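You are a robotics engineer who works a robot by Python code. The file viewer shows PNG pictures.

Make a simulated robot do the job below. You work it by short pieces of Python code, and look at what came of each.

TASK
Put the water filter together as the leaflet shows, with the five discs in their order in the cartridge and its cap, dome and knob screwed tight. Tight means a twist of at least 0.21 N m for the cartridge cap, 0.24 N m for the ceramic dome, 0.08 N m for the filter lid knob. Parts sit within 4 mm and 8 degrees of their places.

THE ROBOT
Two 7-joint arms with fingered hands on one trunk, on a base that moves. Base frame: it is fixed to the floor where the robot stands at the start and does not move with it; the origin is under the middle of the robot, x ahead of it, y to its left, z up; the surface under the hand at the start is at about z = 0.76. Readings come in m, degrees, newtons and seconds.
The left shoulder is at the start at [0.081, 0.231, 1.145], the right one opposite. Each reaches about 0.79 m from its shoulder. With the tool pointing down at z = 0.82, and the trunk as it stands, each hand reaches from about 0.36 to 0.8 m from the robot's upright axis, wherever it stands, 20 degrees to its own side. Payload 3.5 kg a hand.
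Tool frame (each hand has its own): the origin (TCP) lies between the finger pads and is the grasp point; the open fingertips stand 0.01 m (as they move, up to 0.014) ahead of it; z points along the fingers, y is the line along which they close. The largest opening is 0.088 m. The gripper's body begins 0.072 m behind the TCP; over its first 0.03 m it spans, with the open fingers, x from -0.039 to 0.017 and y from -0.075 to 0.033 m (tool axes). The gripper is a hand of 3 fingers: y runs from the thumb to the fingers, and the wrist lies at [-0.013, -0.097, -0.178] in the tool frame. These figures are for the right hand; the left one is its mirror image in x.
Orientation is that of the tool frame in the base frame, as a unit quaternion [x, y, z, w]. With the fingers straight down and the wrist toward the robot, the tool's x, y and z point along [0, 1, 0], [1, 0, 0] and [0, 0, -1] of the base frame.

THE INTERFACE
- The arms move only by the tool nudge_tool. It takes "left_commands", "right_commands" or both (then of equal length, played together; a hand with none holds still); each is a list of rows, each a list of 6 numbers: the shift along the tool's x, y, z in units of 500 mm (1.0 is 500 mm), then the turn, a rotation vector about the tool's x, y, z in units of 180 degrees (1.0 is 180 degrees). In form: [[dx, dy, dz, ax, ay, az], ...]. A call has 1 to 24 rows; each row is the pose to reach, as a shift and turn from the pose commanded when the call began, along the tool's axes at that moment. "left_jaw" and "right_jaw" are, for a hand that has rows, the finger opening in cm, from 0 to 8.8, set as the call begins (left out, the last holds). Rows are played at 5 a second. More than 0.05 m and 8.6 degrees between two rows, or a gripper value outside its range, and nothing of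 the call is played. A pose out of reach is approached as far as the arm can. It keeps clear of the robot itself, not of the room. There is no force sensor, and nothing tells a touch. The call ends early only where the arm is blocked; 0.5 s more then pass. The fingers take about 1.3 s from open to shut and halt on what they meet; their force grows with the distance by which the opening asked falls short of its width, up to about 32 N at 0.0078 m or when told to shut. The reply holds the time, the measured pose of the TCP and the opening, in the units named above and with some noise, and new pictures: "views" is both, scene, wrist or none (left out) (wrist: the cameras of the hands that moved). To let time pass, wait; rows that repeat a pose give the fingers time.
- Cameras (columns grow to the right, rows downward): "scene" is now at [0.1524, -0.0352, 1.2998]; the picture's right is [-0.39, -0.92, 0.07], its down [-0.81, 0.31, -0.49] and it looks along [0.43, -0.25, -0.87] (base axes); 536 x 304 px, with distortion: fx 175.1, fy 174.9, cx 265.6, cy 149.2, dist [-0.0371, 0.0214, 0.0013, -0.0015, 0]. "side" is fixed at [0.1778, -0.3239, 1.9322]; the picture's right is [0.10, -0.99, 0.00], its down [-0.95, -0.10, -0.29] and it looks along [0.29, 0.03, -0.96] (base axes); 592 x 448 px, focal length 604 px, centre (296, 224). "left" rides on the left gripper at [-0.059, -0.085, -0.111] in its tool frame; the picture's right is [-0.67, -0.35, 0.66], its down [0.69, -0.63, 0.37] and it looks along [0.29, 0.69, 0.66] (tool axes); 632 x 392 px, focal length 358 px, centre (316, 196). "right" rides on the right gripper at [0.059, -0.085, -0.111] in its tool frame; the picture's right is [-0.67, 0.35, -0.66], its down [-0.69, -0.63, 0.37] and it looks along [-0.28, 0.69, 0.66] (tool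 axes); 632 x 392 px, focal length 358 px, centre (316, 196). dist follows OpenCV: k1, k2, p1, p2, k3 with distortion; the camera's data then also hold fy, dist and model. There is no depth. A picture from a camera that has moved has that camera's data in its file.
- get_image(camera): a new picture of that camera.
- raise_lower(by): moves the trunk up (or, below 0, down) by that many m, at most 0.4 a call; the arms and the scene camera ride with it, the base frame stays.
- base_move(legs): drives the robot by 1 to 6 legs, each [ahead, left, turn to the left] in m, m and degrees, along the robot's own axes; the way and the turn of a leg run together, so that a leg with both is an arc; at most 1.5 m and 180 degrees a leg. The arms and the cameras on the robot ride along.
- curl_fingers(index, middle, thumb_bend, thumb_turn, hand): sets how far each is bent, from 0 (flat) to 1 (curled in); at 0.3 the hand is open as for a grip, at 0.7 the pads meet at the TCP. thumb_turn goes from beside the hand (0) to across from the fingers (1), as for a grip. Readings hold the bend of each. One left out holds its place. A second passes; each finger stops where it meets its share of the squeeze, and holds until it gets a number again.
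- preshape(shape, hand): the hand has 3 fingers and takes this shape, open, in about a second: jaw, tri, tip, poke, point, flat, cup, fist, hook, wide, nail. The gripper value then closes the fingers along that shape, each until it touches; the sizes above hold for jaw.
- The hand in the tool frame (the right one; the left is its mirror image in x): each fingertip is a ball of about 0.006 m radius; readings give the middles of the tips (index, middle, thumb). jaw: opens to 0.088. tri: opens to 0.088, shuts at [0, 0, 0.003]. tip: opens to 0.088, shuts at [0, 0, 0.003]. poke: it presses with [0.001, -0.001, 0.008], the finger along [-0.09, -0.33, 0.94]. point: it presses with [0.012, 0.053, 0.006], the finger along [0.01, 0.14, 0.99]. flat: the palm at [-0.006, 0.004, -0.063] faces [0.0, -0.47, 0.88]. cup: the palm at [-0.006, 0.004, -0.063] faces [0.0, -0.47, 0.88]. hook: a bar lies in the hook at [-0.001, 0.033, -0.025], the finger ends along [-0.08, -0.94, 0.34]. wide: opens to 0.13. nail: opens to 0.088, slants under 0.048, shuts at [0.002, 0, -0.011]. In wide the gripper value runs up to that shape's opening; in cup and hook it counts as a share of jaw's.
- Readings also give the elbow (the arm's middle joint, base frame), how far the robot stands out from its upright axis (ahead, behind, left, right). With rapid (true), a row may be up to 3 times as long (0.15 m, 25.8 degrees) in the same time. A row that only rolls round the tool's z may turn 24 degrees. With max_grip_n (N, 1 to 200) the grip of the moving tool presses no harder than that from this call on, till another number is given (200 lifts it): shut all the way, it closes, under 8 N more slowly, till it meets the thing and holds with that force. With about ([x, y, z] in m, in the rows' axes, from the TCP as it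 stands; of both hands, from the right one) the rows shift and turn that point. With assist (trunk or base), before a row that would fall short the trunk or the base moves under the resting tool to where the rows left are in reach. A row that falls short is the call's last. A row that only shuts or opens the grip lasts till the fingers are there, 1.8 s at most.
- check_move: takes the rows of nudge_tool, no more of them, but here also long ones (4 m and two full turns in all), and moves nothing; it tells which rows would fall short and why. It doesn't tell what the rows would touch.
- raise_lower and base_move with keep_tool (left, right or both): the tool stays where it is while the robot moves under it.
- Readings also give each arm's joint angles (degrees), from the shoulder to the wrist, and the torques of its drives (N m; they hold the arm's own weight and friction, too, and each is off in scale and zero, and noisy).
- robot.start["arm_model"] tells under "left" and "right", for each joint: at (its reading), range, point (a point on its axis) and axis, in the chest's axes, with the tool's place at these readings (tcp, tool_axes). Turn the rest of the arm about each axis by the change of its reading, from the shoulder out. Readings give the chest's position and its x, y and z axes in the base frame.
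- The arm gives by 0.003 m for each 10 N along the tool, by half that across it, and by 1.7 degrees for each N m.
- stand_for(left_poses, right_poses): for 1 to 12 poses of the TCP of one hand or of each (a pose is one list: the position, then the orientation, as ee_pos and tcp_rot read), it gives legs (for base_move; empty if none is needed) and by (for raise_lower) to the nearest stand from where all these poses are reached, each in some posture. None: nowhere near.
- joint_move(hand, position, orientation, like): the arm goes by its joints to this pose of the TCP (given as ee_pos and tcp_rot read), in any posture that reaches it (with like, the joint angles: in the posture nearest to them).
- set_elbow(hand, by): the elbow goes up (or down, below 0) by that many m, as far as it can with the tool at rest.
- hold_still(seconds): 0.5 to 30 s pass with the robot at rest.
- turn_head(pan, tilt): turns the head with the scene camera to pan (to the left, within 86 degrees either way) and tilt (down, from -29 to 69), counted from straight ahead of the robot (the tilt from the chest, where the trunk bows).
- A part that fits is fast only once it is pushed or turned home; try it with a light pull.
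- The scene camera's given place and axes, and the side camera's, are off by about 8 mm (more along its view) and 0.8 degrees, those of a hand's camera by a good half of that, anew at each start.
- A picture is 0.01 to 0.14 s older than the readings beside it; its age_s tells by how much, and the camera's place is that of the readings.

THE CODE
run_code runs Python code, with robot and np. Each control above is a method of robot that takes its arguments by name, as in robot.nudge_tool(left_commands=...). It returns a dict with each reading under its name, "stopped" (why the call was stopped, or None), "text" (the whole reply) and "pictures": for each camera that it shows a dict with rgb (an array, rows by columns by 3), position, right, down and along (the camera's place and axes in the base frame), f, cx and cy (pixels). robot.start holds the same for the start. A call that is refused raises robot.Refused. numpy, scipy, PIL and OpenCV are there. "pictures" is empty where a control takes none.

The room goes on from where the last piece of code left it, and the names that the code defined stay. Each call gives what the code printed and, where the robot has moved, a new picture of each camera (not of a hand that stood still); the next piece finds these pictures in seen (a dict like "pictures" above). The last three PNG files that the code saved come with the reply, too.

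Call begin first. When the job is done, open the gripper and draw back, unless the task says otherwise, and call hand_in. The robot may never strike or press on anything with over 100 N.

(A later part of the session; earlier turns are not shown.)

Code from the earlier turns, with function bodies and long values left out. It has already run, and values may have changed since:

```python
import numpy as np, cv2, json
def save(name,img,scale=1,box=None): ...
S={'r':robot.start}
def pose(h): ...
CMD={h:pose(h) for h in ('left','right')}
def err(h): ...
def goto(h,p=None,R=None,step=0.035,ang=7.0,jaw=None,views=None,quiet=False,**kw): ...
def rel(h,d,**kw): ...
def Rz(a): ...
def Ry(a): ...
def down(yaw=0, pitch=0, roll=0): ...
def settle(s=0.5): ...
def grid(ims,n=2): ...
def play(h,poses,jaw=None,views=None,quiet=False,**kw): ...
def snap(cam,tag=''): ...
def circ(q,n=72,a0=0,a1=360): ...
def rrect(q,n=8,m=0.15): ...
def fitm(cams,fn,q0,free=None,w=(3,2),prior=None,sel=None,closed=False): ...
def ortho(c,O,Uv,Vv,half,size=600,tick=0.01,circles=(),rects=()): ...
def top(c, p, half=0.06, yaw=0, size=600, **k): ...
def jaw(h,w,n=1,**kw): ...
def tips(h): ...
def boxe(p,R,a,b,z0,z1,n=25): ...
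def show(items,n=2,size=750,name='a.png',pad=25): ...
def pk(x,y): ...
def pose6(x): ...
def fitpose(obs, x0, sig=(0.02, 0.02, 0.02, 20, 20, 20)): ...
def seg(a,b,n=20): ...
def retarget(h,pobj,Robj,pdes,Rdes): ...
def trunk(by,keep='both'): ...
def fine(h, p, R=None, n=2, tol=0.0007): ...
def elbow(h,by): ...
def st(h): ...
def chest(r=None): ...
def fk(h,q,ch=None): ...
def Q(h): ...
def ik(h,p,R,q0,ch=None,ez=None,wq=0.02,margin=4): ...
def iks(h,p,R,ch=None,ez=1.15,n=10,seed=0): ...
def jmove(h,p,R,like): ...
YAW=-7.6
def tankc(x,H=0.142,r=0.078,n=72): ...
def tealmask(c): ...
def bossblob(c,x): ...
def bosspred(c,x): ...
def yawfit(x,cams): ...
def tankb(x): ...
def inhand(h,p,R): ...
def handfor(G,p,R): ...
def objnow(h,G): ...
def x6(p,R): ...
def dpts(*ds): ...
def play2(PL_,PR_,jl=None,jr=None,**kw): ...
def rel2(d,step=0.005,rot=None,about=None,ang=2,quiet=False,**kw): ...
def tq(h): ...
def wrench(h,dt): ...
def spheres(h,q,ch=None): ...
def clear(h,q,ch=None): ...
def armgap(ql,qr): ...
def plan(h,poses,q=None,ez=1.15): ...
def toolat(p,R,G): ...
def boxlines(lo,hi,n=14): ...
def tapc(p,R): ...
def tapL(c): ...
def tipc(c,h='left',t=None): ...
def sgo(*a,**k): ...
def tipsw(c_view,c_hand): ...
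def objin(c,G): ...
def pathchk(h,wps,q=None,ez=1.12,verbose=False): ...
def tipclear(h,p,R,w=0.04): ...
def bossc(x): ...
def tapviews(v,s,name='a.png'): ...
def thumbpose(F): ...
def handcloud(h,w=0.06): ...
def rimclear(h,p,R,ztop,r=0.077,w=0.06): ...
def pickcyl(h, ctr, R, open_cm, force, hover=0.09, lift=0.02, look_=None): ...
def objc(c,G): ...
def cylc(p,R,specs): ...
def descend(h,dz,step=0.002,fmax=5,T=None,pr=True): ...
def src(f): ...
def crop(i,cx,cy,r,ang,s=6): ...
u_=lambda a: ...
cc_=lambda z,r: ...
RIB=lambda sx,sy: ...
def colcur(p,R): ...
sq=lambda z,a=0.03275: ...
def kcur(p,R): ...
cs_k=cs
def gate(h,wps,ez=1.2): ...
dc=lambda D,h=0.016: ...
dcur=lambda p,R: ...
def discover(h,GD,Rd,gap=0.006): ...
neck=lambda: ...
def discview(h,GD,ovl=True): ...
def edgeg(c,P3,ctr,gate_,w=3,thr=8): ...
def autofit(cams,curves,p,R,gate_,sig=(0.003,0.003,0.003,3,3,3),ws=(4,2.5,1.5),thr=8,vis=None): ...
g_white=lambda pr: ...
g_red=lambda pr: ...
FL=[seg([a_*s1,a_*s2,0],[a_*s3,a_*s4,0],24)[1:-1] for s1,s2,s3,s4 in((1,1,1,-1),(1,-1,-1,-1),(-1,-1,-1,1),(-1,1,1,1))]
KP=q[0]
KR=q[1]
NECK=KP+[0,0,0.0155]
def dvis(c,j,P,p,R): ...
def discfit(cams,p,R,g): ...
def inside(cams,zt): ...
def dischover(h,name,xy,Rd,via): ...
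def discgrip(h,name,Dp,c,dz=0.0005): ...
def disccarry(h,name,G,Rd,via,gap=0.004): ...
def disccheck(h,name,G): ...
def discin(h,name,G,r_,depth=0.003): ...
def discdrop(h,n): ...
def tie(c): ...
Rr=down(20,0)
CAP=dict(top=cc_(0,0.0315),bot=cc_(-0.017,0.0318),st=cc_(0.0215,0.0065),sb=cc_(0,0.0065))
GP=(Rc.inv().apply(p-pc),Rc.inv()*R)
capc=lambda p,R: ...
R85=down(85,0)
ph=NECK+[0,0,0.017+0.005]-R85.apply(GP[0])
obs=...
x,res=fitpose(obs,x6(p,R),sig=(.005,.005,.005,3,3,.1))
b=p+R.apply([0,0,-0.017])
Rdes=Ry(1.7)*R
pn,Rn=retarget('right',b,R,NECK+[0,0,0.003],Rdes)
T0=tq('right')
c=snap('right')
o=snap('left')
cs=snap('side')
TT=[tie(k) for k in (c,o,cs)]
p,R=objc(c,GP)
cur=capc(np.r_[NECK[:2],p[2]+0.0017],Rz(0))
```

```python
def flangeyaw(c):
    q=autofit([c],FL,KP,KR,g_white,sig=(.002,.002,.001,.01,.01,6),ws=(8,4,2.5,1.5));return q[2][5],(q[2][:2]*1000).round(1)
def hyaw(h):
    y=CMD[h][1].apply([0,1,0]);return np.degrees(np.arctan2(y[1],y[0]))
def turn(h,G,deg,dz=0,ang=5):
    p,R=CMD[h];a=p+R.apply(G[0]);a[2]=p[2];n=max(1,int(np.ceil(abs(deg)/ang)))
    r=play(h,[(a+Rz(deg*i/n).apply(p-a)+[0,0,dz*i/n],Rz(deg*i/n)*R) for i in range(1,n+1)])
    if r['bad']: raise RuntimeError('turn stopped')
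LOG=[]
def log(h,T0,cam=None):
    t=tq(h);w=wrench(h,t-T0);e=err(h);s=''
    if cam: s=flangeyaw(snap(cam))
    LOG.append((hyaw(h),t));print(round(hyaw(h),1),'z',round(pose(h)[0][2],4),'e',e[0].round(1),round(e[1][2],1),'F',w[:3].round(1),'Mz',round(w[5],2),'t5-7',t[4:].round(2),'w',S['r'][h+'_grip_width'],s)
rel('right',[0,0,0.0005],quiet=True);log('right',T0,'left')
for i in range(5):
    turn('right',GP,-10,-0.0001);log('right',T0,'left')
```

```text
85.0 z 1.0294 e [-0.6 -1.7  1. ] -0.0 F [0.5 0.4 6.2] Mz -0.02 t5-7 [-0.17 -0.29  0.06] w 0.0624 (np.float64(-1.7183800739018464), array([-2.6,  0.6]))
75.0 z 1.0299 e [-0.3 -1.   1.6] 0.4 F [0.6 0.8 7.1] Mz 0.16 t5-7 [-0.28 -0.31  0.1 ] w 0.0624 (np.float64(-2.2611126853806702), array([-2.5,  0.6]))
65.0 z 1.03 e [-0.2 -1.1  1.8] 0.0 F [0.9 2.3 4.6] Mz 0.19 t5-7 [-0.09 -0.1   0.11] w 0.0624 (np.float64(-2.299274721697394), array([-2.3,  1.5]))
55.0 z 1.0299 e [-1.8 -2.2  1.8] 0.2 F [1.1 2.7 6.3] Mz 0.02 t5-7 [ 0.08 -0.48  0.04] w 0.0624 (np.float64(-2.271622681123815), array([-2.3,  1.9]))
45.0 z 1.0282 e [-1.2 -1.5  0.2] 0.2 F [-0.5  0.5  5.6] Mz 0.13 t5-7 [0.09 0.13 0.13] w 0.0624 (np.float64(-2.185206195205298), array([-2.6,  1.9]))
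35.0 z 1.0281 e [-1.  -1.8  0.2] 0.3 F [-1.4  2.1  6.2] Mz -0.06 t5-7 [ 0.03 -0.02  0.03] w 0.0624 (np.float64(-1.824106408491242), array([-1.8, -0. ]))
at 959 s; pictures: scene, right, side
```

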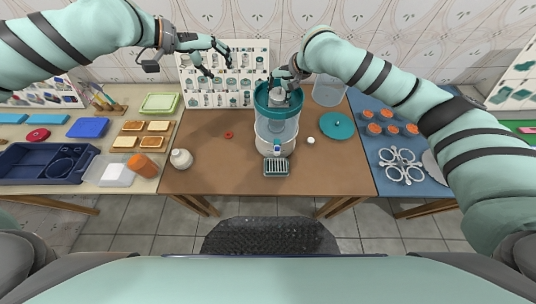

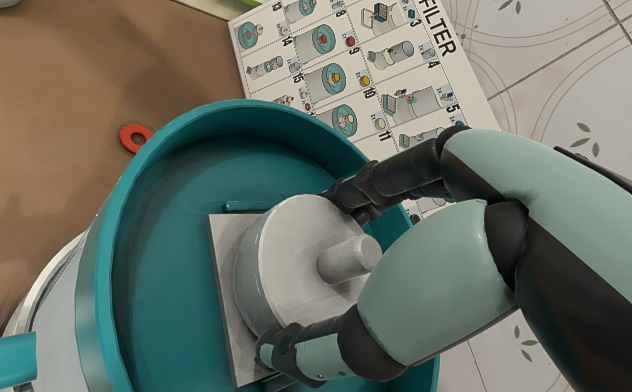

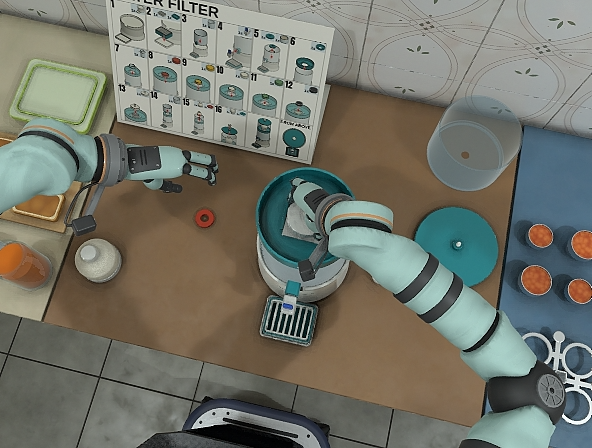

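```python
def capz(k):
    t=tie(k);q=autofit([t],[CAP['top'][::8]],np.r_[NECK[:2],1.034],Rz(0),lambda pr:pr[:,0],sig=(.0005,.0005,.005,.01,.01,.01),ws=(6,3,2),thr=8);print('cap top',q[0],q[3:]);return t,q[0]
for i in range(6):
    turn('right',GP,-10,-0.0001);log('right',T0,'left')
t1,p1=capz(o);t2,p2=capz(snap('left'))
show([(t1,capc(p1,Rz(0))),(t2,capc(p2,Rz(0)))],n=2,size=800,pad=25)
```

```text
25.0 z 1.0287 e [-1.6 -3.9  0.9] -0.1 F [-2.7 -0.5  6.7] Mz 0.1 t5-7 [ 0.2  -0.02  0.1 ] w 0.0624 (np.float64(-2.0621956380296576), array([-2.1, -0. ]))
15.0 z 1.0293 e [-2.  -2.6  1.6] -0.0 F [-3.2  0.2  5.9] Mz 0.15 t5-7 [ 0.15 -0.16  0.08] w 0.0651 (np.float64(-2.8130818932350254), array([-2.4,  0.9]))
5.0 z 1.0293 e [-2.  -2.5  1.7] -0.1 F [-4.6 -2.   6.4] Mz 0.2 t5-7 [0.09 0.18 0.12] w 0.0664 (np.float64(-2.7324810096138585), array([-3. ,  2.2]))
-5.0 z 1.0288 e [-1.3 -1.7  1.3] -0.0 F [-5.4 -2.4  5.9] Mz 0.29 t5-7 [-0.01  0.12  0.11] w 0.0664 (np.float64(-2.3110430570689275), array([-2.3,  1.2]))
-15.0 z 1.0289 e [ 0.2 -1.5  1.5] 0.0 F [-5.  -2.2  5.8] Mz 0.28 t5-7 [0.02 0.15 0.1 ] w 0.0664 (np.float64(-2.6138881504313756), array([-2.4,  2.6]))
-25.0 z 1.0287 e [-0.1 -1.6  1.4] 0.1 F [-0.8 -1.4  5.3] Mz 0.4 t5-7 [0.47 0.14 0.12] w 0.0657 (np.float64(-2.6766417780109615), array([-2.8,  2.9]))
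left tie [-2.4  0.3  0.8] ([9, 8, 22, 22], 0.22)
cap top [ 0.4679 -0.3126  1.0348] ([26], 0.26)
left tie [-2.8  2.7  1.6] ([8, 5, 21, 22], 0.2)
cap top [ 0.4683 -0.3119  1.0343] ([33], 0.36)
at 964 s; pictures: scene, right, side, a.png
```

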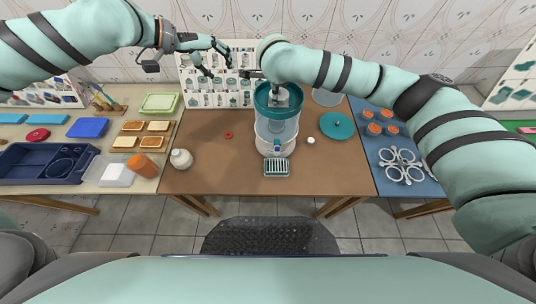

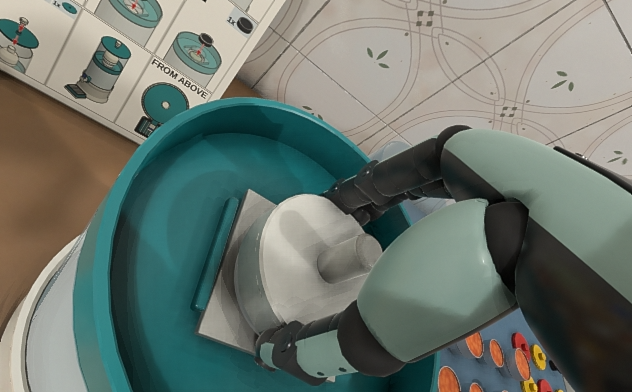

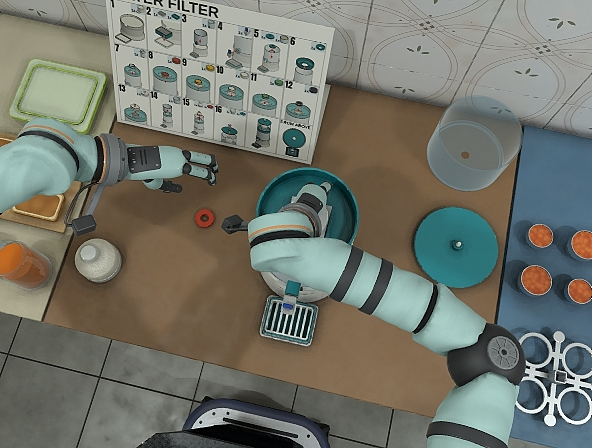

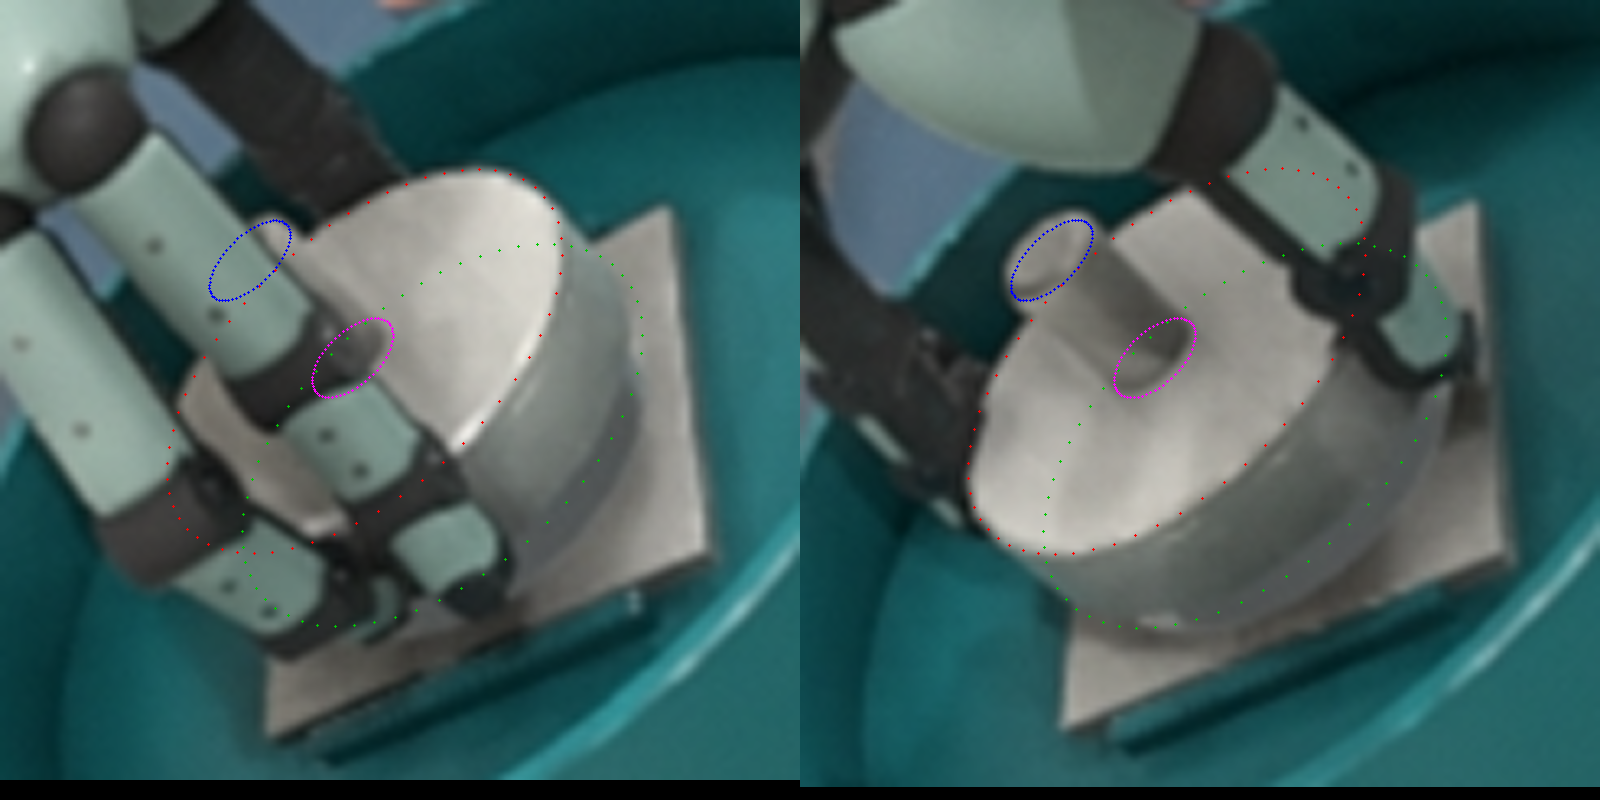

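```python
rel('right',[0,0,0.0015],quiet=True);jaw('right',8.4,n=3)
G0=(np.zeros(3),Rz(0))
goto('right',np.r_[NECK[:2]+[0.0005,0.002],1.034],down(-25,0),step=0.003,quiet=True)
turn('right',G0,115,ang=8);settle();st('right')
def tqa(h,n=4):
    a=[]
    for i in range(n): play(h,[CMD[h]]);a.append(tq(h))
    return np.array(a)
a=tqa('right',6);print(a.std(0).round(3),a.mean(0).round(2))
turn('right',G0,-5);BASE={}
for i in range(12):
    BASE[round(hyaw('right'))]=(tqa('right',3).mean(0),pose('right')[0]-CMD['right'][0],Q('right'))
    print(round(hyaw('right')),BASE[round(hyaw('right'))][0].round(2),(BASE[round(hyaw('right'))][1]*1000).round(1))
    if i<11: turn('right',G0,-10)
turn('right',G0,115,ang=8);turn('right',G0,-5);settle();st('right');print(Q('right'),BASE[85][2])
```

```text
right p [ 0.4674 -0.3116  1.0339] err [-1.4 -1.  -0.1] [0.1 0.1 0. ] w 0.0823 elb [ 0.24 -0.57  1.16]
[0.089 0.169 0.04  0.08  0.009 0.005 0.011] [15.25  3.87  5.    1.57  0.33  0.34  0.08]
85 [15.16  3.75  5.09  1.5   0.32  0.33  0.09] [-0.7 -0.  -1.3]
75 [14.74  3.7   5.27  1.34  0.28  0.35  0.08] [-1.4 -1.5  0. ]
65 [14.47  3.81  5.44  1.31  0.19  0.37  0.08] [-2.1 -2.   0. ]
55 [14.24  3.7   5.6   1.16  0.13  0.37  0.06] [-1.4 -2.7  0.6]
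45 [13.94  3.74  5.68  1.1   0.05  0.34  0.06] [-1.2 -2.7  0.6]
35 [13.77  3.57  5.76  0.97 -0.04  0.3   0.07] [-1.1 -1.6 -0.7]
25 [13.79  3.71  5.84  0.83 -0.13  0.21  0.06] [-1.2 -1.9 -0.8]
15 [13.77  3.47  5.78  0.79 -0.2   0.16  0.07] [-1.2 -1.2 -1.4]
5 [13.7   3.35  5.72  0.67 -0.22  0.09  0.07] [-1.2 -1.7 -1.7]
-5 [13.98  3.25  5.7   0.62 -0.28  0.01  0.07] [-0.4 -1.6  0.4]
-15 [13.99  3.47  5.74  0.5  -0.28 -0.05  0.08] [-1.3 -2.1  1.4]
-25 [14.01  3.36  5.74  0.4  -0.3  -0.13  0.07] [-1.4 -1.6 -1.1]
right p [ 0.4689 -0.3127  1.0329] err [ 0.1 -2.1 -1.1] [-0.1  0.1 -0. ] w 0.0823 elb [ 0.24 -0.57  1.16]
[ 70.3  32.8 -46.9  75.  120.6 -91.1 -16.9] [ 70.   32.2 -45.7  75.1 119.8 -92.2 -16.5]
at 997 s; pictures: scene, right, side
```

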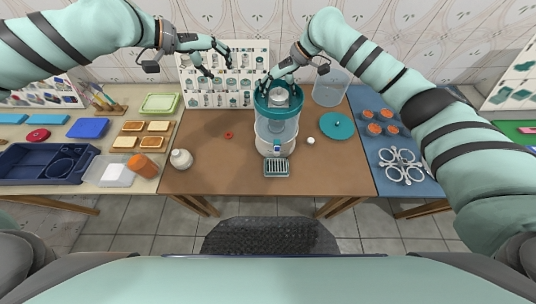

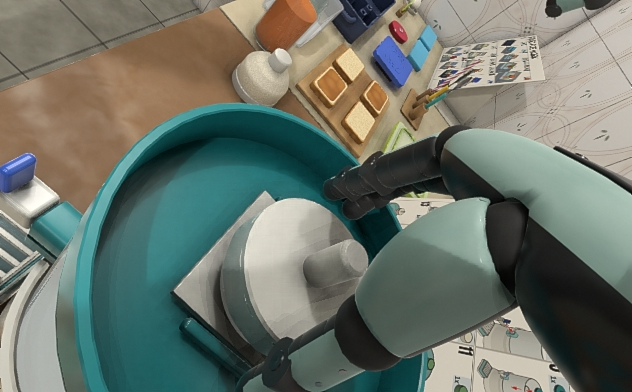

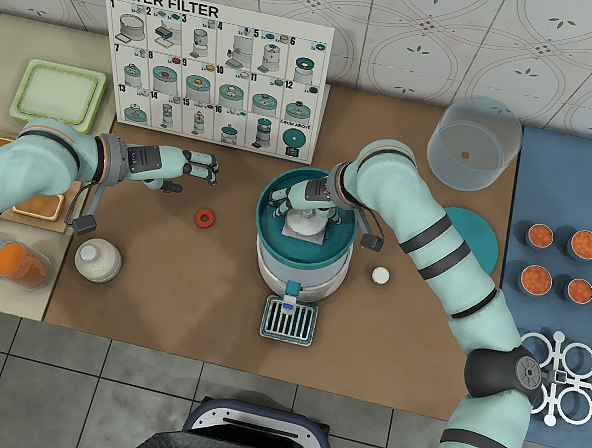

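```python
def wr2(h,dt,about=None):
    p,R,pts,ax=fk(h,Q(h));J=np.hstack([np.cross(ax,p-pts),ax])
    w=1/np.array([0.2,0.2,0.1,0.1,0.02,0.02,0.015]);A=np.vstack([J*w[:,None],np.diag([0.01]*3+[2,2,0.3])])
    return -np.linalg.lstsq(A,np.r_[dt*w,np.zeros(6)],rcond=None)[0]
def base_at(B,y):
    ks=np.array(sorted(B));V=np.array([B[k][0] for k in ks]);return np.array([np.interp(y,ks,V[:,j]) for j in range(7)])
def log2(h,B,cam=None,n=2):
    t=tqa(h,n).mean(0);dt=t-base_at(B,hyaw(h));w=wr2(h,dt);e=err(h);s=flangeyaw(snap(cam))[0] if cam else 0
    print(round(hyaw(h),1),'z',round(pose(h)[0][2],4),'ez',e[0][2].round(1),'eyaw',round(e[1][2],1),'F',w[:3].round(1),'M',w[3:].round(2),'dt7',dt[6].round(3),'w',S['r'][h+'_grip_width'],'fl',round(s,1));return w,s
rel('right',[0,0,-0.002],quiet=True);jaw('right',7.0,n=2);jaw('right',0,max_grip_n=15);settle();log2('right',BASE,'left')
rel('right',[0,0,-0.001],quiet=True);log2('right',BASE,'left')
for i in range(11):
    turn('right',G0,-10,-0.0001);w,s=log2('right',BASE,'left')
    if w[5]>0.15 or s<-5.5: break
```

```text
85.0 z 1.0306 ez -1.4 eyaw 0.1 F [ 0.1  0.8 -0.6] M [-0.02  0.09  0.07] dt7 0.002 w 0.0583 fl -2.8
85.0 z 1.0321 ez 1.1 eyaw -0.0 F [2.9 1.3 1.1] M [-0.13  0.31  0.2 ] dt7 0.042 w 0.0583 fl -2.8
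75.0 z 1.0314 ez 0.5 eyaw 0.2 F [-1.9  0.4  1.6] M [ 0.06 -0.26 -0.11] dt7 -0.013 w 0.0579 fl -3.1
65.0 z 1.0312 ez 0.4 eyaw 0.2 F [1.  0.7 1.4] M [-0.    0.01  0.04] dt7 0.025 w 0.0573 fl -3.4
55.0 z 1.0315 ez 0.8 eyaw 0.1 F [-0.9  0.1  1.6] M [ 0.12 -0.25 -0.02] dt7 0.033 w 0.0571 fl -3.7
45.0 z 1.0314 ez 0.8 eyaw 0.1 F [-1.4  0.3  1.1] M [ 0.18 -0.25  0.02] dt7 0.012 w 0.0568 fl -3.7
35.0 z 1.0314 ez 0.9 eyaw 0.1 F [-0.7  0.7  0.9] M [ 0.08 -0.18 -0.01] dt7 -0.022 w 0.0568 fl -4.0
25.0 z 1.0315 ez 1.1 eyaw -0.1 F [-0.8  0.8 -0.5] M [ 0.01 -0.09  0.05] dt7 0.032 w 0.0568 fl -4.1
15.0 z 1.0309 ez 0.6 eyaw -0.2 F [-0.3  0.5  0.6] M [ 0.05 -0.09  0.06] dt7 0.017 w 0.0568 fl -4.4
5.0 z 1.0306 ez 0.4 eyaw -0.1 F [-0.3 -0.1  1.4] M [-0.1  -0.03 -0.03] dt7 0.03 w 0.0564 fl -4.4
-5.0 z 1.0304 ez 0.3 eyaw 0.1 F [-0.5  0.6  1.6] M [-0.18 -0.04 -0.07] dt7 0.023 w 0.0561 fl -4.9
-15.0 z 1.0302 ez 0.2 eyaw -0.1 F [-1.  -0.5  1.8] M [ 0.14 -0.13  0.09] dt7 -0.017 w 0.0562 fl -5.3
-25.0 z 1.0303 ez 0.4 eyaw -0.1 F [-0.   0.3  1.6] M [ 0.03 -0.01  0.04] dt7 -0.005 w 0.0581 fl -4.9
at 1018 s; pictures: scene, right, side
```

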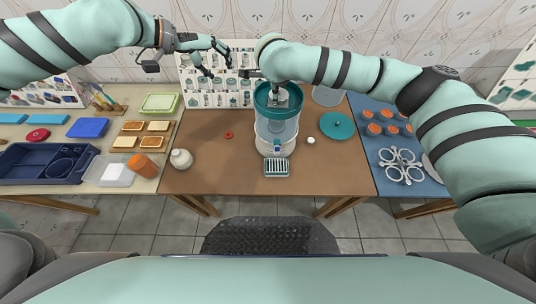

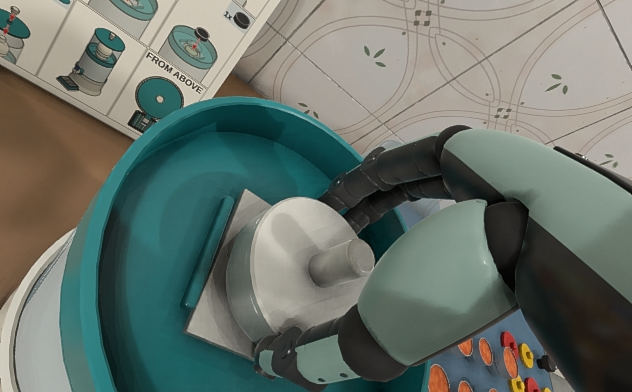

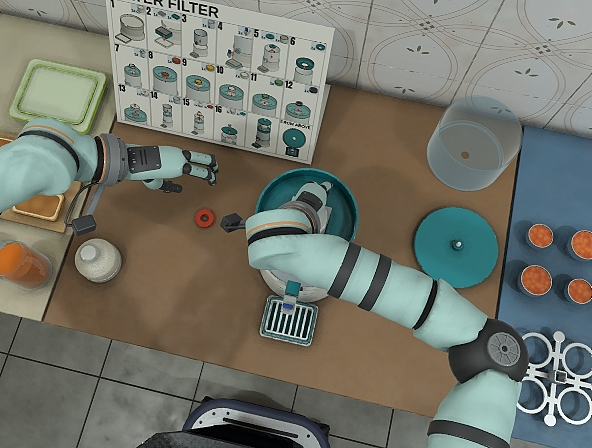

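```python
rel('right',[0,0,0.0005],quiet=True);jaw('right',8.4,n=3)
cr=snap('right');cl=snap('left');cs=snap('side')
turn('right',G0,115,ang=8);turn('right',G0,-5);settle();st('right')
cr2=snap('right');cs2=snap('side')
def ribyaw(c):
    L=[seg([s*0.0385,-0.022,0.0],[s*0.0385,0.022,0.0],16) for s in (1,-1)]
    return top(c,[*NECK[:2],1.0095],0.06,yaw=YAW,size=600,rects=[(0.0327,0.0327),(0.0365,0.024)])
save('b.png',grid([ribyaw(cr),ribyaw(cr2),ribyaw(cs2),ribyaw(cs_k),ribyaw(cl),ribyaw(o)],3))
t2,p2=capz(cl);show([(t2,capc(p2,Rz(0)))],n=1,size=700,pad=25)
```

```text
right p [ 0.4691 -0.3132  1.029 ] err [ 0.3 -2.6 -1.4] [-0.1  0.2 -0. ] w 0.08 elb [ 0.24 -0.57  1.16]
left tie [-2.8  2.9  1.1] ([8, 1, 12, 22], 0.17)
cap top [ 0.4685 -0.3123  1.0332] ([32], 0.36)
at 1028 s; pictures: scene, right, side, b.png, a.png
```

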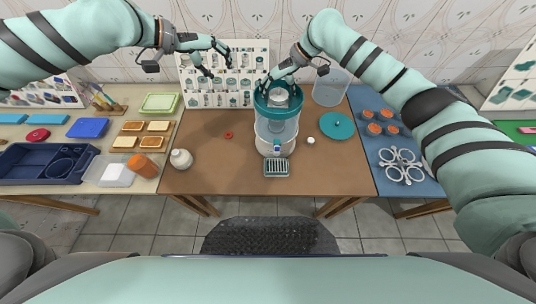

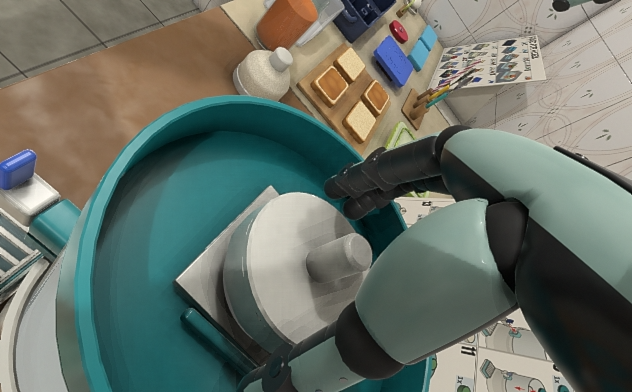

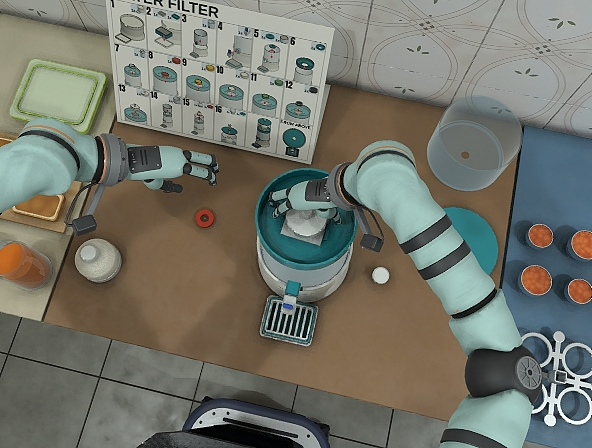

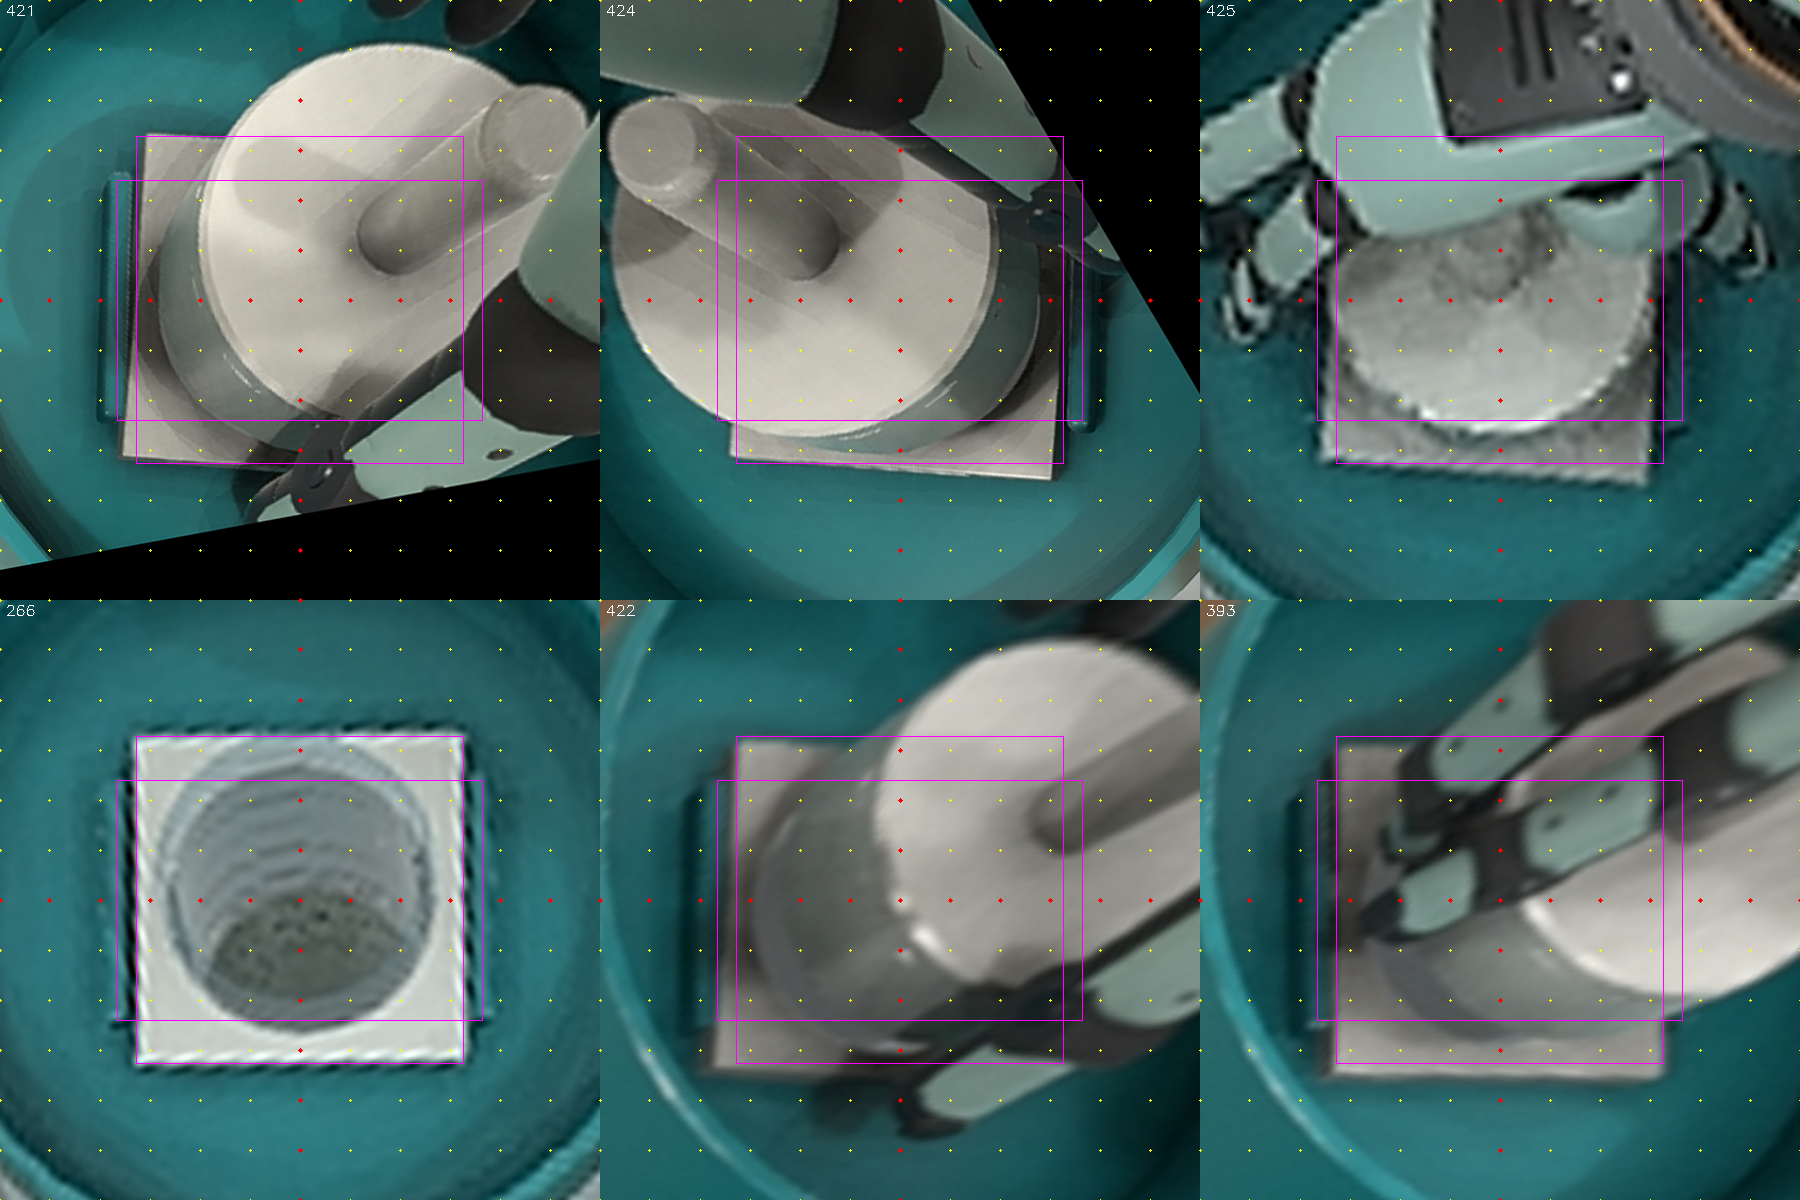

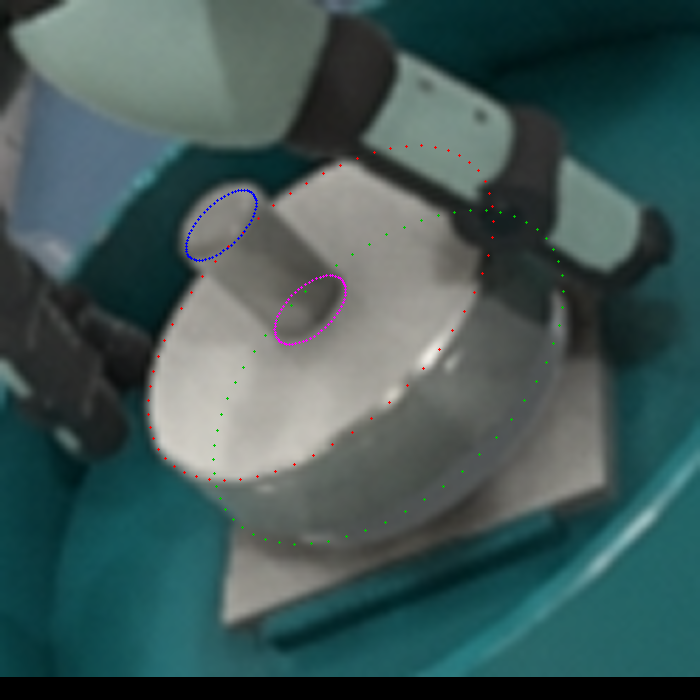

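```python
turn('right',G0,-30,ang=8)
q=autofit([snap('side'),cs,cs2],[circ([0,0,0,0.0806],72)],np.r_[NECK[:2],1.030],Rz(0),lambda pr:pr[:,1]-pr[:,0],sig=(.003,.003,.0003,.01,.01,.01),ws=(6,3,2),thr=10);print('collar',q[0],q[3:])
COLC=q[0][:2]
AZ=100;RH=down(AZ-180,15);PH=np.r_[COLC,1.020]+0.0787*u_(AZ)
gate('left',[(PH+u_(AZ)*0.03+[0,0,0.07],RH),(PH+[0,0,0.035],RH),(PH,RH)])
def handgap(pl,Rl,pr,Rr_,wl=0.02,wr=0.06):
    a=handcloud('left',wl);b=handcloud('right',wr)
    ex=lambda w:np.array([[x,w/2+0.006,0.003,0.007] for x in(-0.008,0.008)]+[[0,-w/2-0.006,0.003,0.007]]+[[x,w/2+0.018,-0.018,0.009] for x in(-0.01,0.01)])
    a=np.vstack([a,ex(wl)]);b=np.vstack([b,ex(wr)])
    A=pl+Rl.apply(a[:,:3]);B=pr+Rr_.apply(b[:,:3]);return round(float((np.linalg.norm(A[:,None]-B[None],axis=2)-a[:,3,None]-b[None,:,3]).min()),4)
for y in (65,55,45,25,5,-5,-15,-25): print(y,handgap(PH,RH,CMD['right'][0],down(y,0),0.004,0.058),handgap(PH,RH,CMD['right'][0],down(y,0),0.025,0.084))
```

```text
collar [ 0.4674 -0.3118  1.0317] ([48, 42, 57], 0.12)
left gate err 0.0 j4 97 103 end [ 71.  53. -69.  97. 114. -42. -16.]
65 0.0044 -0.0048
55 0.0115 0.0051
45 0.0196 0.0152
25 0.0342 0.0342
5 0.04 0.04
-5 0.0348 0.0348
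-15 0.0297 0.0297
-25 0.0244 0.0244
at 1029 s; pictures: scene, right, side
```

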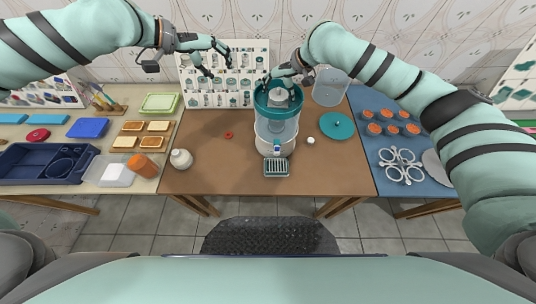

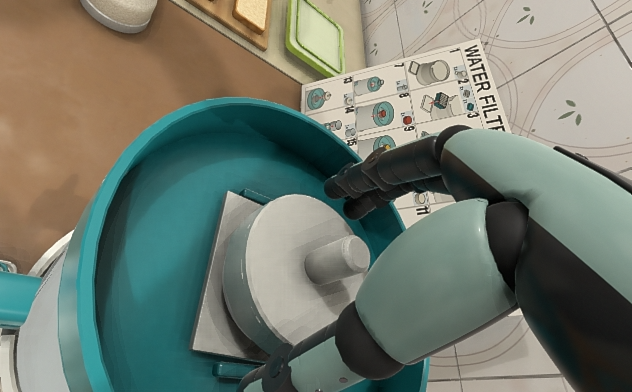

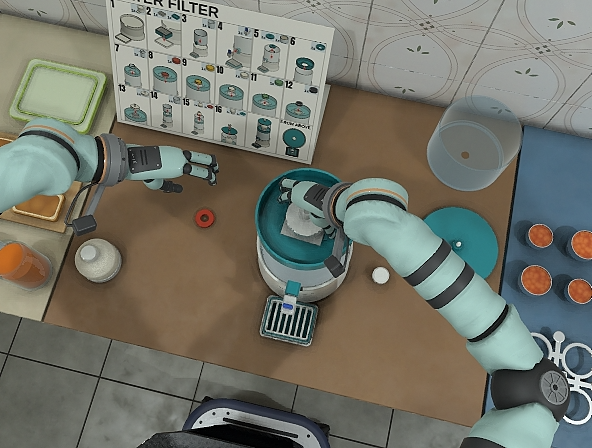

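```python
turn('right',G0,-10)
sgo('left',PH+u_(AZ)*0.03+[0,0,0.07],RH,jaw=2.4);sgo('left',PH+[0,0,0.03],RH,step=0.015);c=fine('left',PH+[0,0,0.03])
rel('left',[0,0,-0.03],step=0.008);settle();c=snap('left');cr=snap('right');cs=snap('side')
t=c['tool'][0]+c['tool'][1].apply(c['tips']);print(t,np.hypot(*(t[:,:2]-COLC).T))
rim=[circ([*COLC,1.0312,0.0806]),circ([*COLC,1.0312,0.0768])]
show([(c,rim,[220,150,470,392]),(cs,rim)],n=2,size=800)
```

```text
left p [ 0.4462 -0.2063  1.0911] err [-2.3 -1.6  1.1] [0.4 0.2 0. ] w 0.0237 elb [0.28 0.18 1.23]
left p [ 0.453  -0.235   1.0528] err [-0.7 -0.7  2.8] [ 0.4 -0.3 -0. ] w 0.0242 elb [0.29 0.16 1.21]
fine left [ 0.4537 -0.2333  1.0497] [-0.   0.9 -0.3]
left p [ 0.4527 -0.2333  1.021 ] err [-2.9 -0.4  3.3] [ 0.2 -0.1 -0. ] w 0.0242 elb [0.29 0.15 1.19]
[[ 0.4493 -0.2522  1.0226]
 [ 0.4633 -0.2494  1.0226]
 [ 0.4501 -0.2158  1.0152]] [0.0623 0.0624 0.0974]
at 1036 s; pictures: scene, right, left, side, a.png
```

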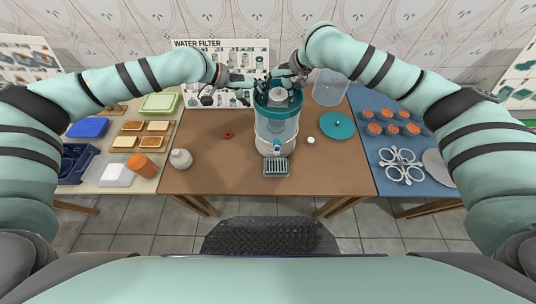

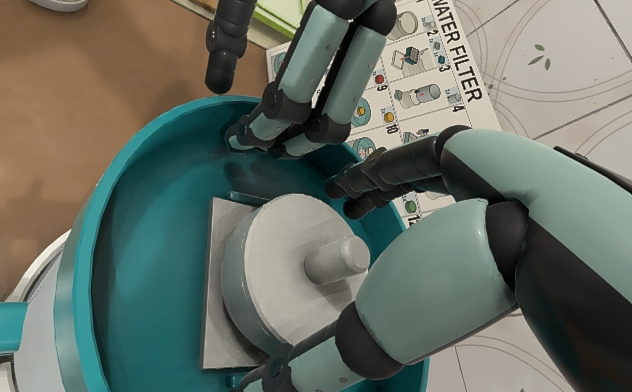

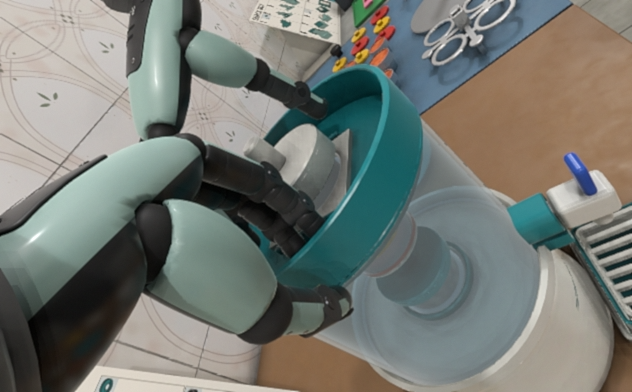

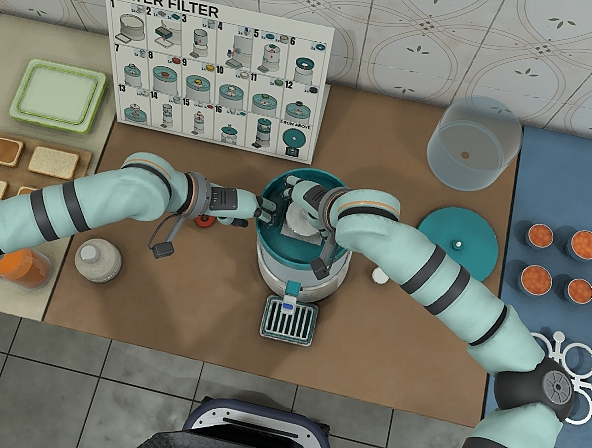

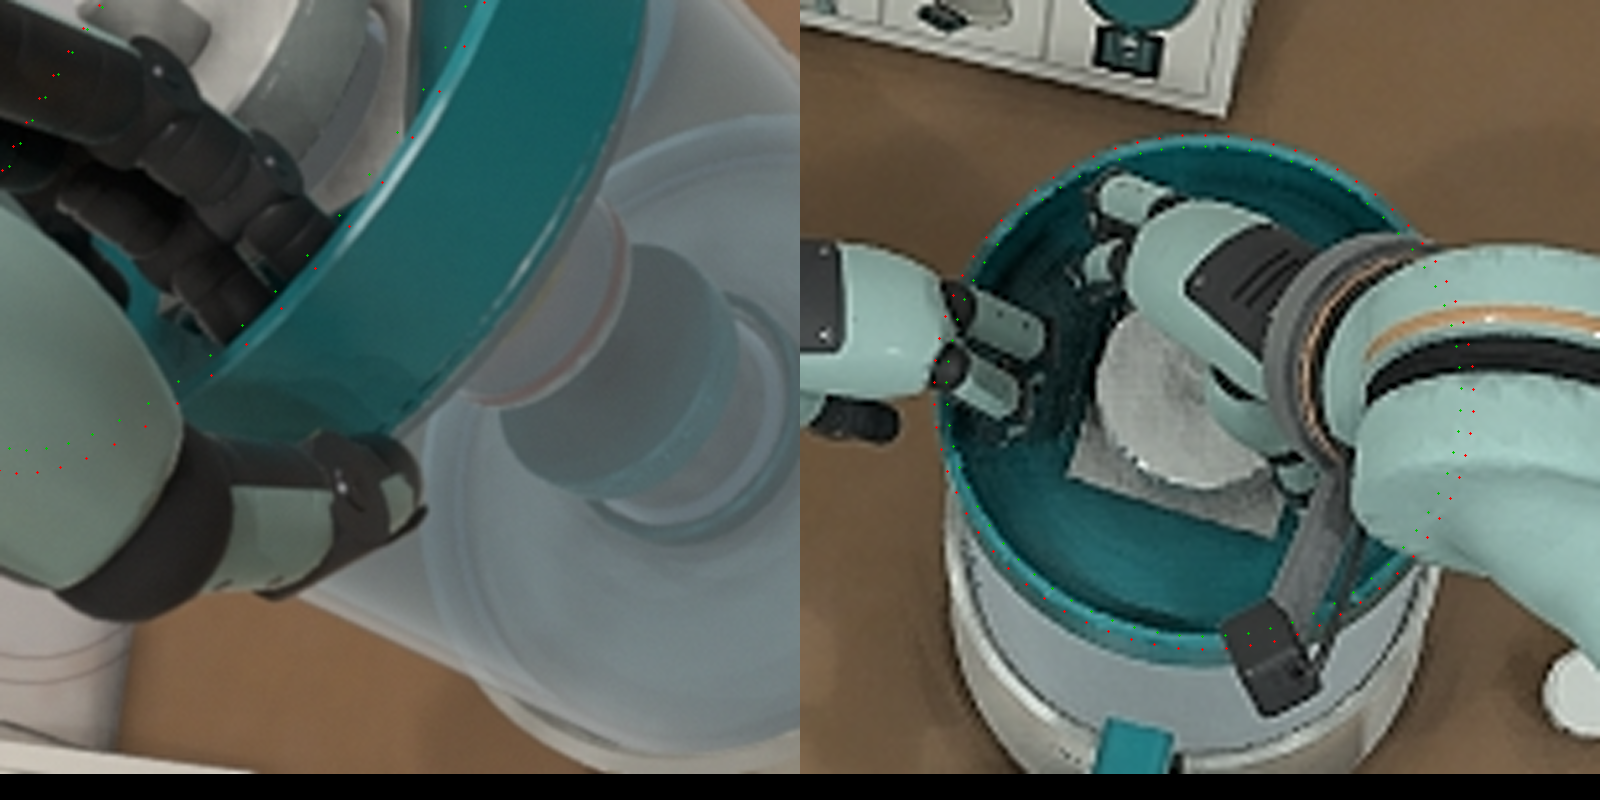

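```python
rel('left',-u_(AZ)*0.001+[0,0,-0.002],quiet=True);settle();TL=tqa('left',4).mean(0)
jaw('left',1.2,n=2);jaw('left',0,max_grip_n=20);settle();st('left');print(S['r']['left_fingertips'],wr2('left',tqa('left',3).mean(0)-TL).round(2))
jaw('right',7.0,n=2);jaw('right',0,max_grip_n=20);settle()
def log3(B,n=2,cam='right'):
    A=[];Lq=[]
    for i in range(n): play('right',[CMD['right']]);A.append(tq('right'));Lq.append(tq('left'))
    dt=np.mean(A,0)-base_at(B,hyaw('right'));w=wr2('right',dt);wl=wr2('left',np.mean(Lq,0)-TL);ft=wl[:3]@u_(AZ-90)
    s=flangeyaw(snap(cam))[0] if cam else 0
    print(round(hyaw('right'),1),'z',round(pose('right')[0][2],4),'ey',round(err('right')[1][2],1),'F',w[:3].round(1),'Mz',w[5].round(2),'dt7',dt[6].round(3),'w',S['r']['right_grip_width'],'| L',wl[:3].round(1),'Ft*r',round(ft*0.079,2),'fl',round(s,1));return dt[6],s
log3(BASE)
for i in range(14):
    turn('right',G0,-5,-0.00004);t7,s=log3(BASE)
    if t7>0.15: break
```

```text
left p [ 0.4544 -0.2338  1.0181] err [-1.4  0.1  2.4] [ 0.2 -0.1 -0. ] w 0.0016 elb [0.29 0.15 1.19]
[[-0.0072, 0.0078, 0.0037], [0.0083, 0.005, 0.0031], [-0.0003, -0.0046, 0.0022]] [-2.55  0.98 -0.47 -0.09 -0.27  0.18]
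45.0 z 1.03 ey 0.2 F [ 0.3  1.4 -1. ] Mz -0.02 dt7 0.007 w 0.0557 | L [ 0.3  0.1 -0.9] Ft*r 0.02 fl -4.9
40.0 z 1.03 ey -0.2 F [-2.1 -0.6 -1.4] Mz -0.03 dt7 0.045 w 0.0556 | L [ 0.1  0.5 -0.7] Ft*r 0.01 fl -5.6
35.0 z 1.03 ey 0.1 F [ 0.4  0.7 -1.6] Mz -0.05 dt7 0.043 w 0.0564 | L [ 0.4  0.7 -0.7] Ft*r 0.04 fl -5.7
30.0 z 1.03 ey 0.1 F [-2.5 -1.3 -1.1] Mz -0.07 dt7 0.045 w 0.0564 | L [-0.2  0.3 -1.3] Ft*r -0.01 fl -5.8
25.0 z 1.03 ey -0.1 F [-2.  -1.3 -1.1] Mz -0.01 dt7 0.052 w 0.0564 | L [-0.6  0.8 -0.1] Ft*r -0.03 fl -6.1
20.0 z 1.03 ey 0.1 F [-1.4 -0.8 -1.4] Mz 0.01 dt7 0.072 w 0.0564 | L [ 0.3  0.2 -0.8] Ft*r 0.02 fl -2.8
15.0 z 1.0294 ey -0.0 F [-1.2 -1.7 -0.9] Mz 0.04 dt7 0.067 w 0.0561 | L [ 0.1  1.3 -0.2] Ft*r 0.02 fl -6.2
10.0 z 1.0295 ey 0.1 F [ 0.3 -0.9 -1.2] Mz -0.06 dt7 0.108 w 0.0562 | L [1.2 1.4 0.1] Ft*r 0.11 fl -6.4
5.0 z 1.0295 ey 0.1 F [-0.5 -1.2 -1.5] Mz 0.06 dt7 0.1 w 0.056 | L [-0.9  0.9 -0.5] Ft*r -0.06 fl -1.6
-0.0 z 1.0294 ey 0.3 F [-0.2  0.3 -1. ] Mz 0.08 dt7 0.082 w 0.0562 | L [-0.6  0.3 -0.5] Ft*r -0.04 fl -6.1
-5.0 z 1.0293 ey -0.1 F [-1.   0.2 -1.1] Mz -0.0 dt7 0.038 w 0.0548 | L [ 1.9 -0.7 -0.7] Ft*r 0.14 fl -5.7
-10.0 z 1.0288 ey 0.3 F [-1.2  0.3 -0.6] Mz 0.17 dt7 0.008 w 0.0557 | L [-0.6 -0.7 -0.6] Ft*r -0.05 fl -4.4
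-15.0 z 1.0293 ey 0.3 F [-1.2  1.1 -1.1] Mz 0.07 dt7 0.018 w 0.054 | L [-1.3  0.1 -0.1] Ft*r -0.1 fl -6.5
-20.0 z 1.0299 ey 0.0 F [-0.9 -1.5 -1.3] Mz 0.2 dt7 0.077 w 0.0553 | L [-0.6  0.2 -0.1] Ft*r -0.04 fl -2.4
-25.0 z 1.0304 ey -0.1 F [-0.4 -1.6 -0.9] Mz 0.19 dt7 0.07 w 0.0542 | L [ 0.8 -0.8  0.3] Ft*r 0.05 fl -5.3
at 1064 s; pictures: scene, right, left, side
```

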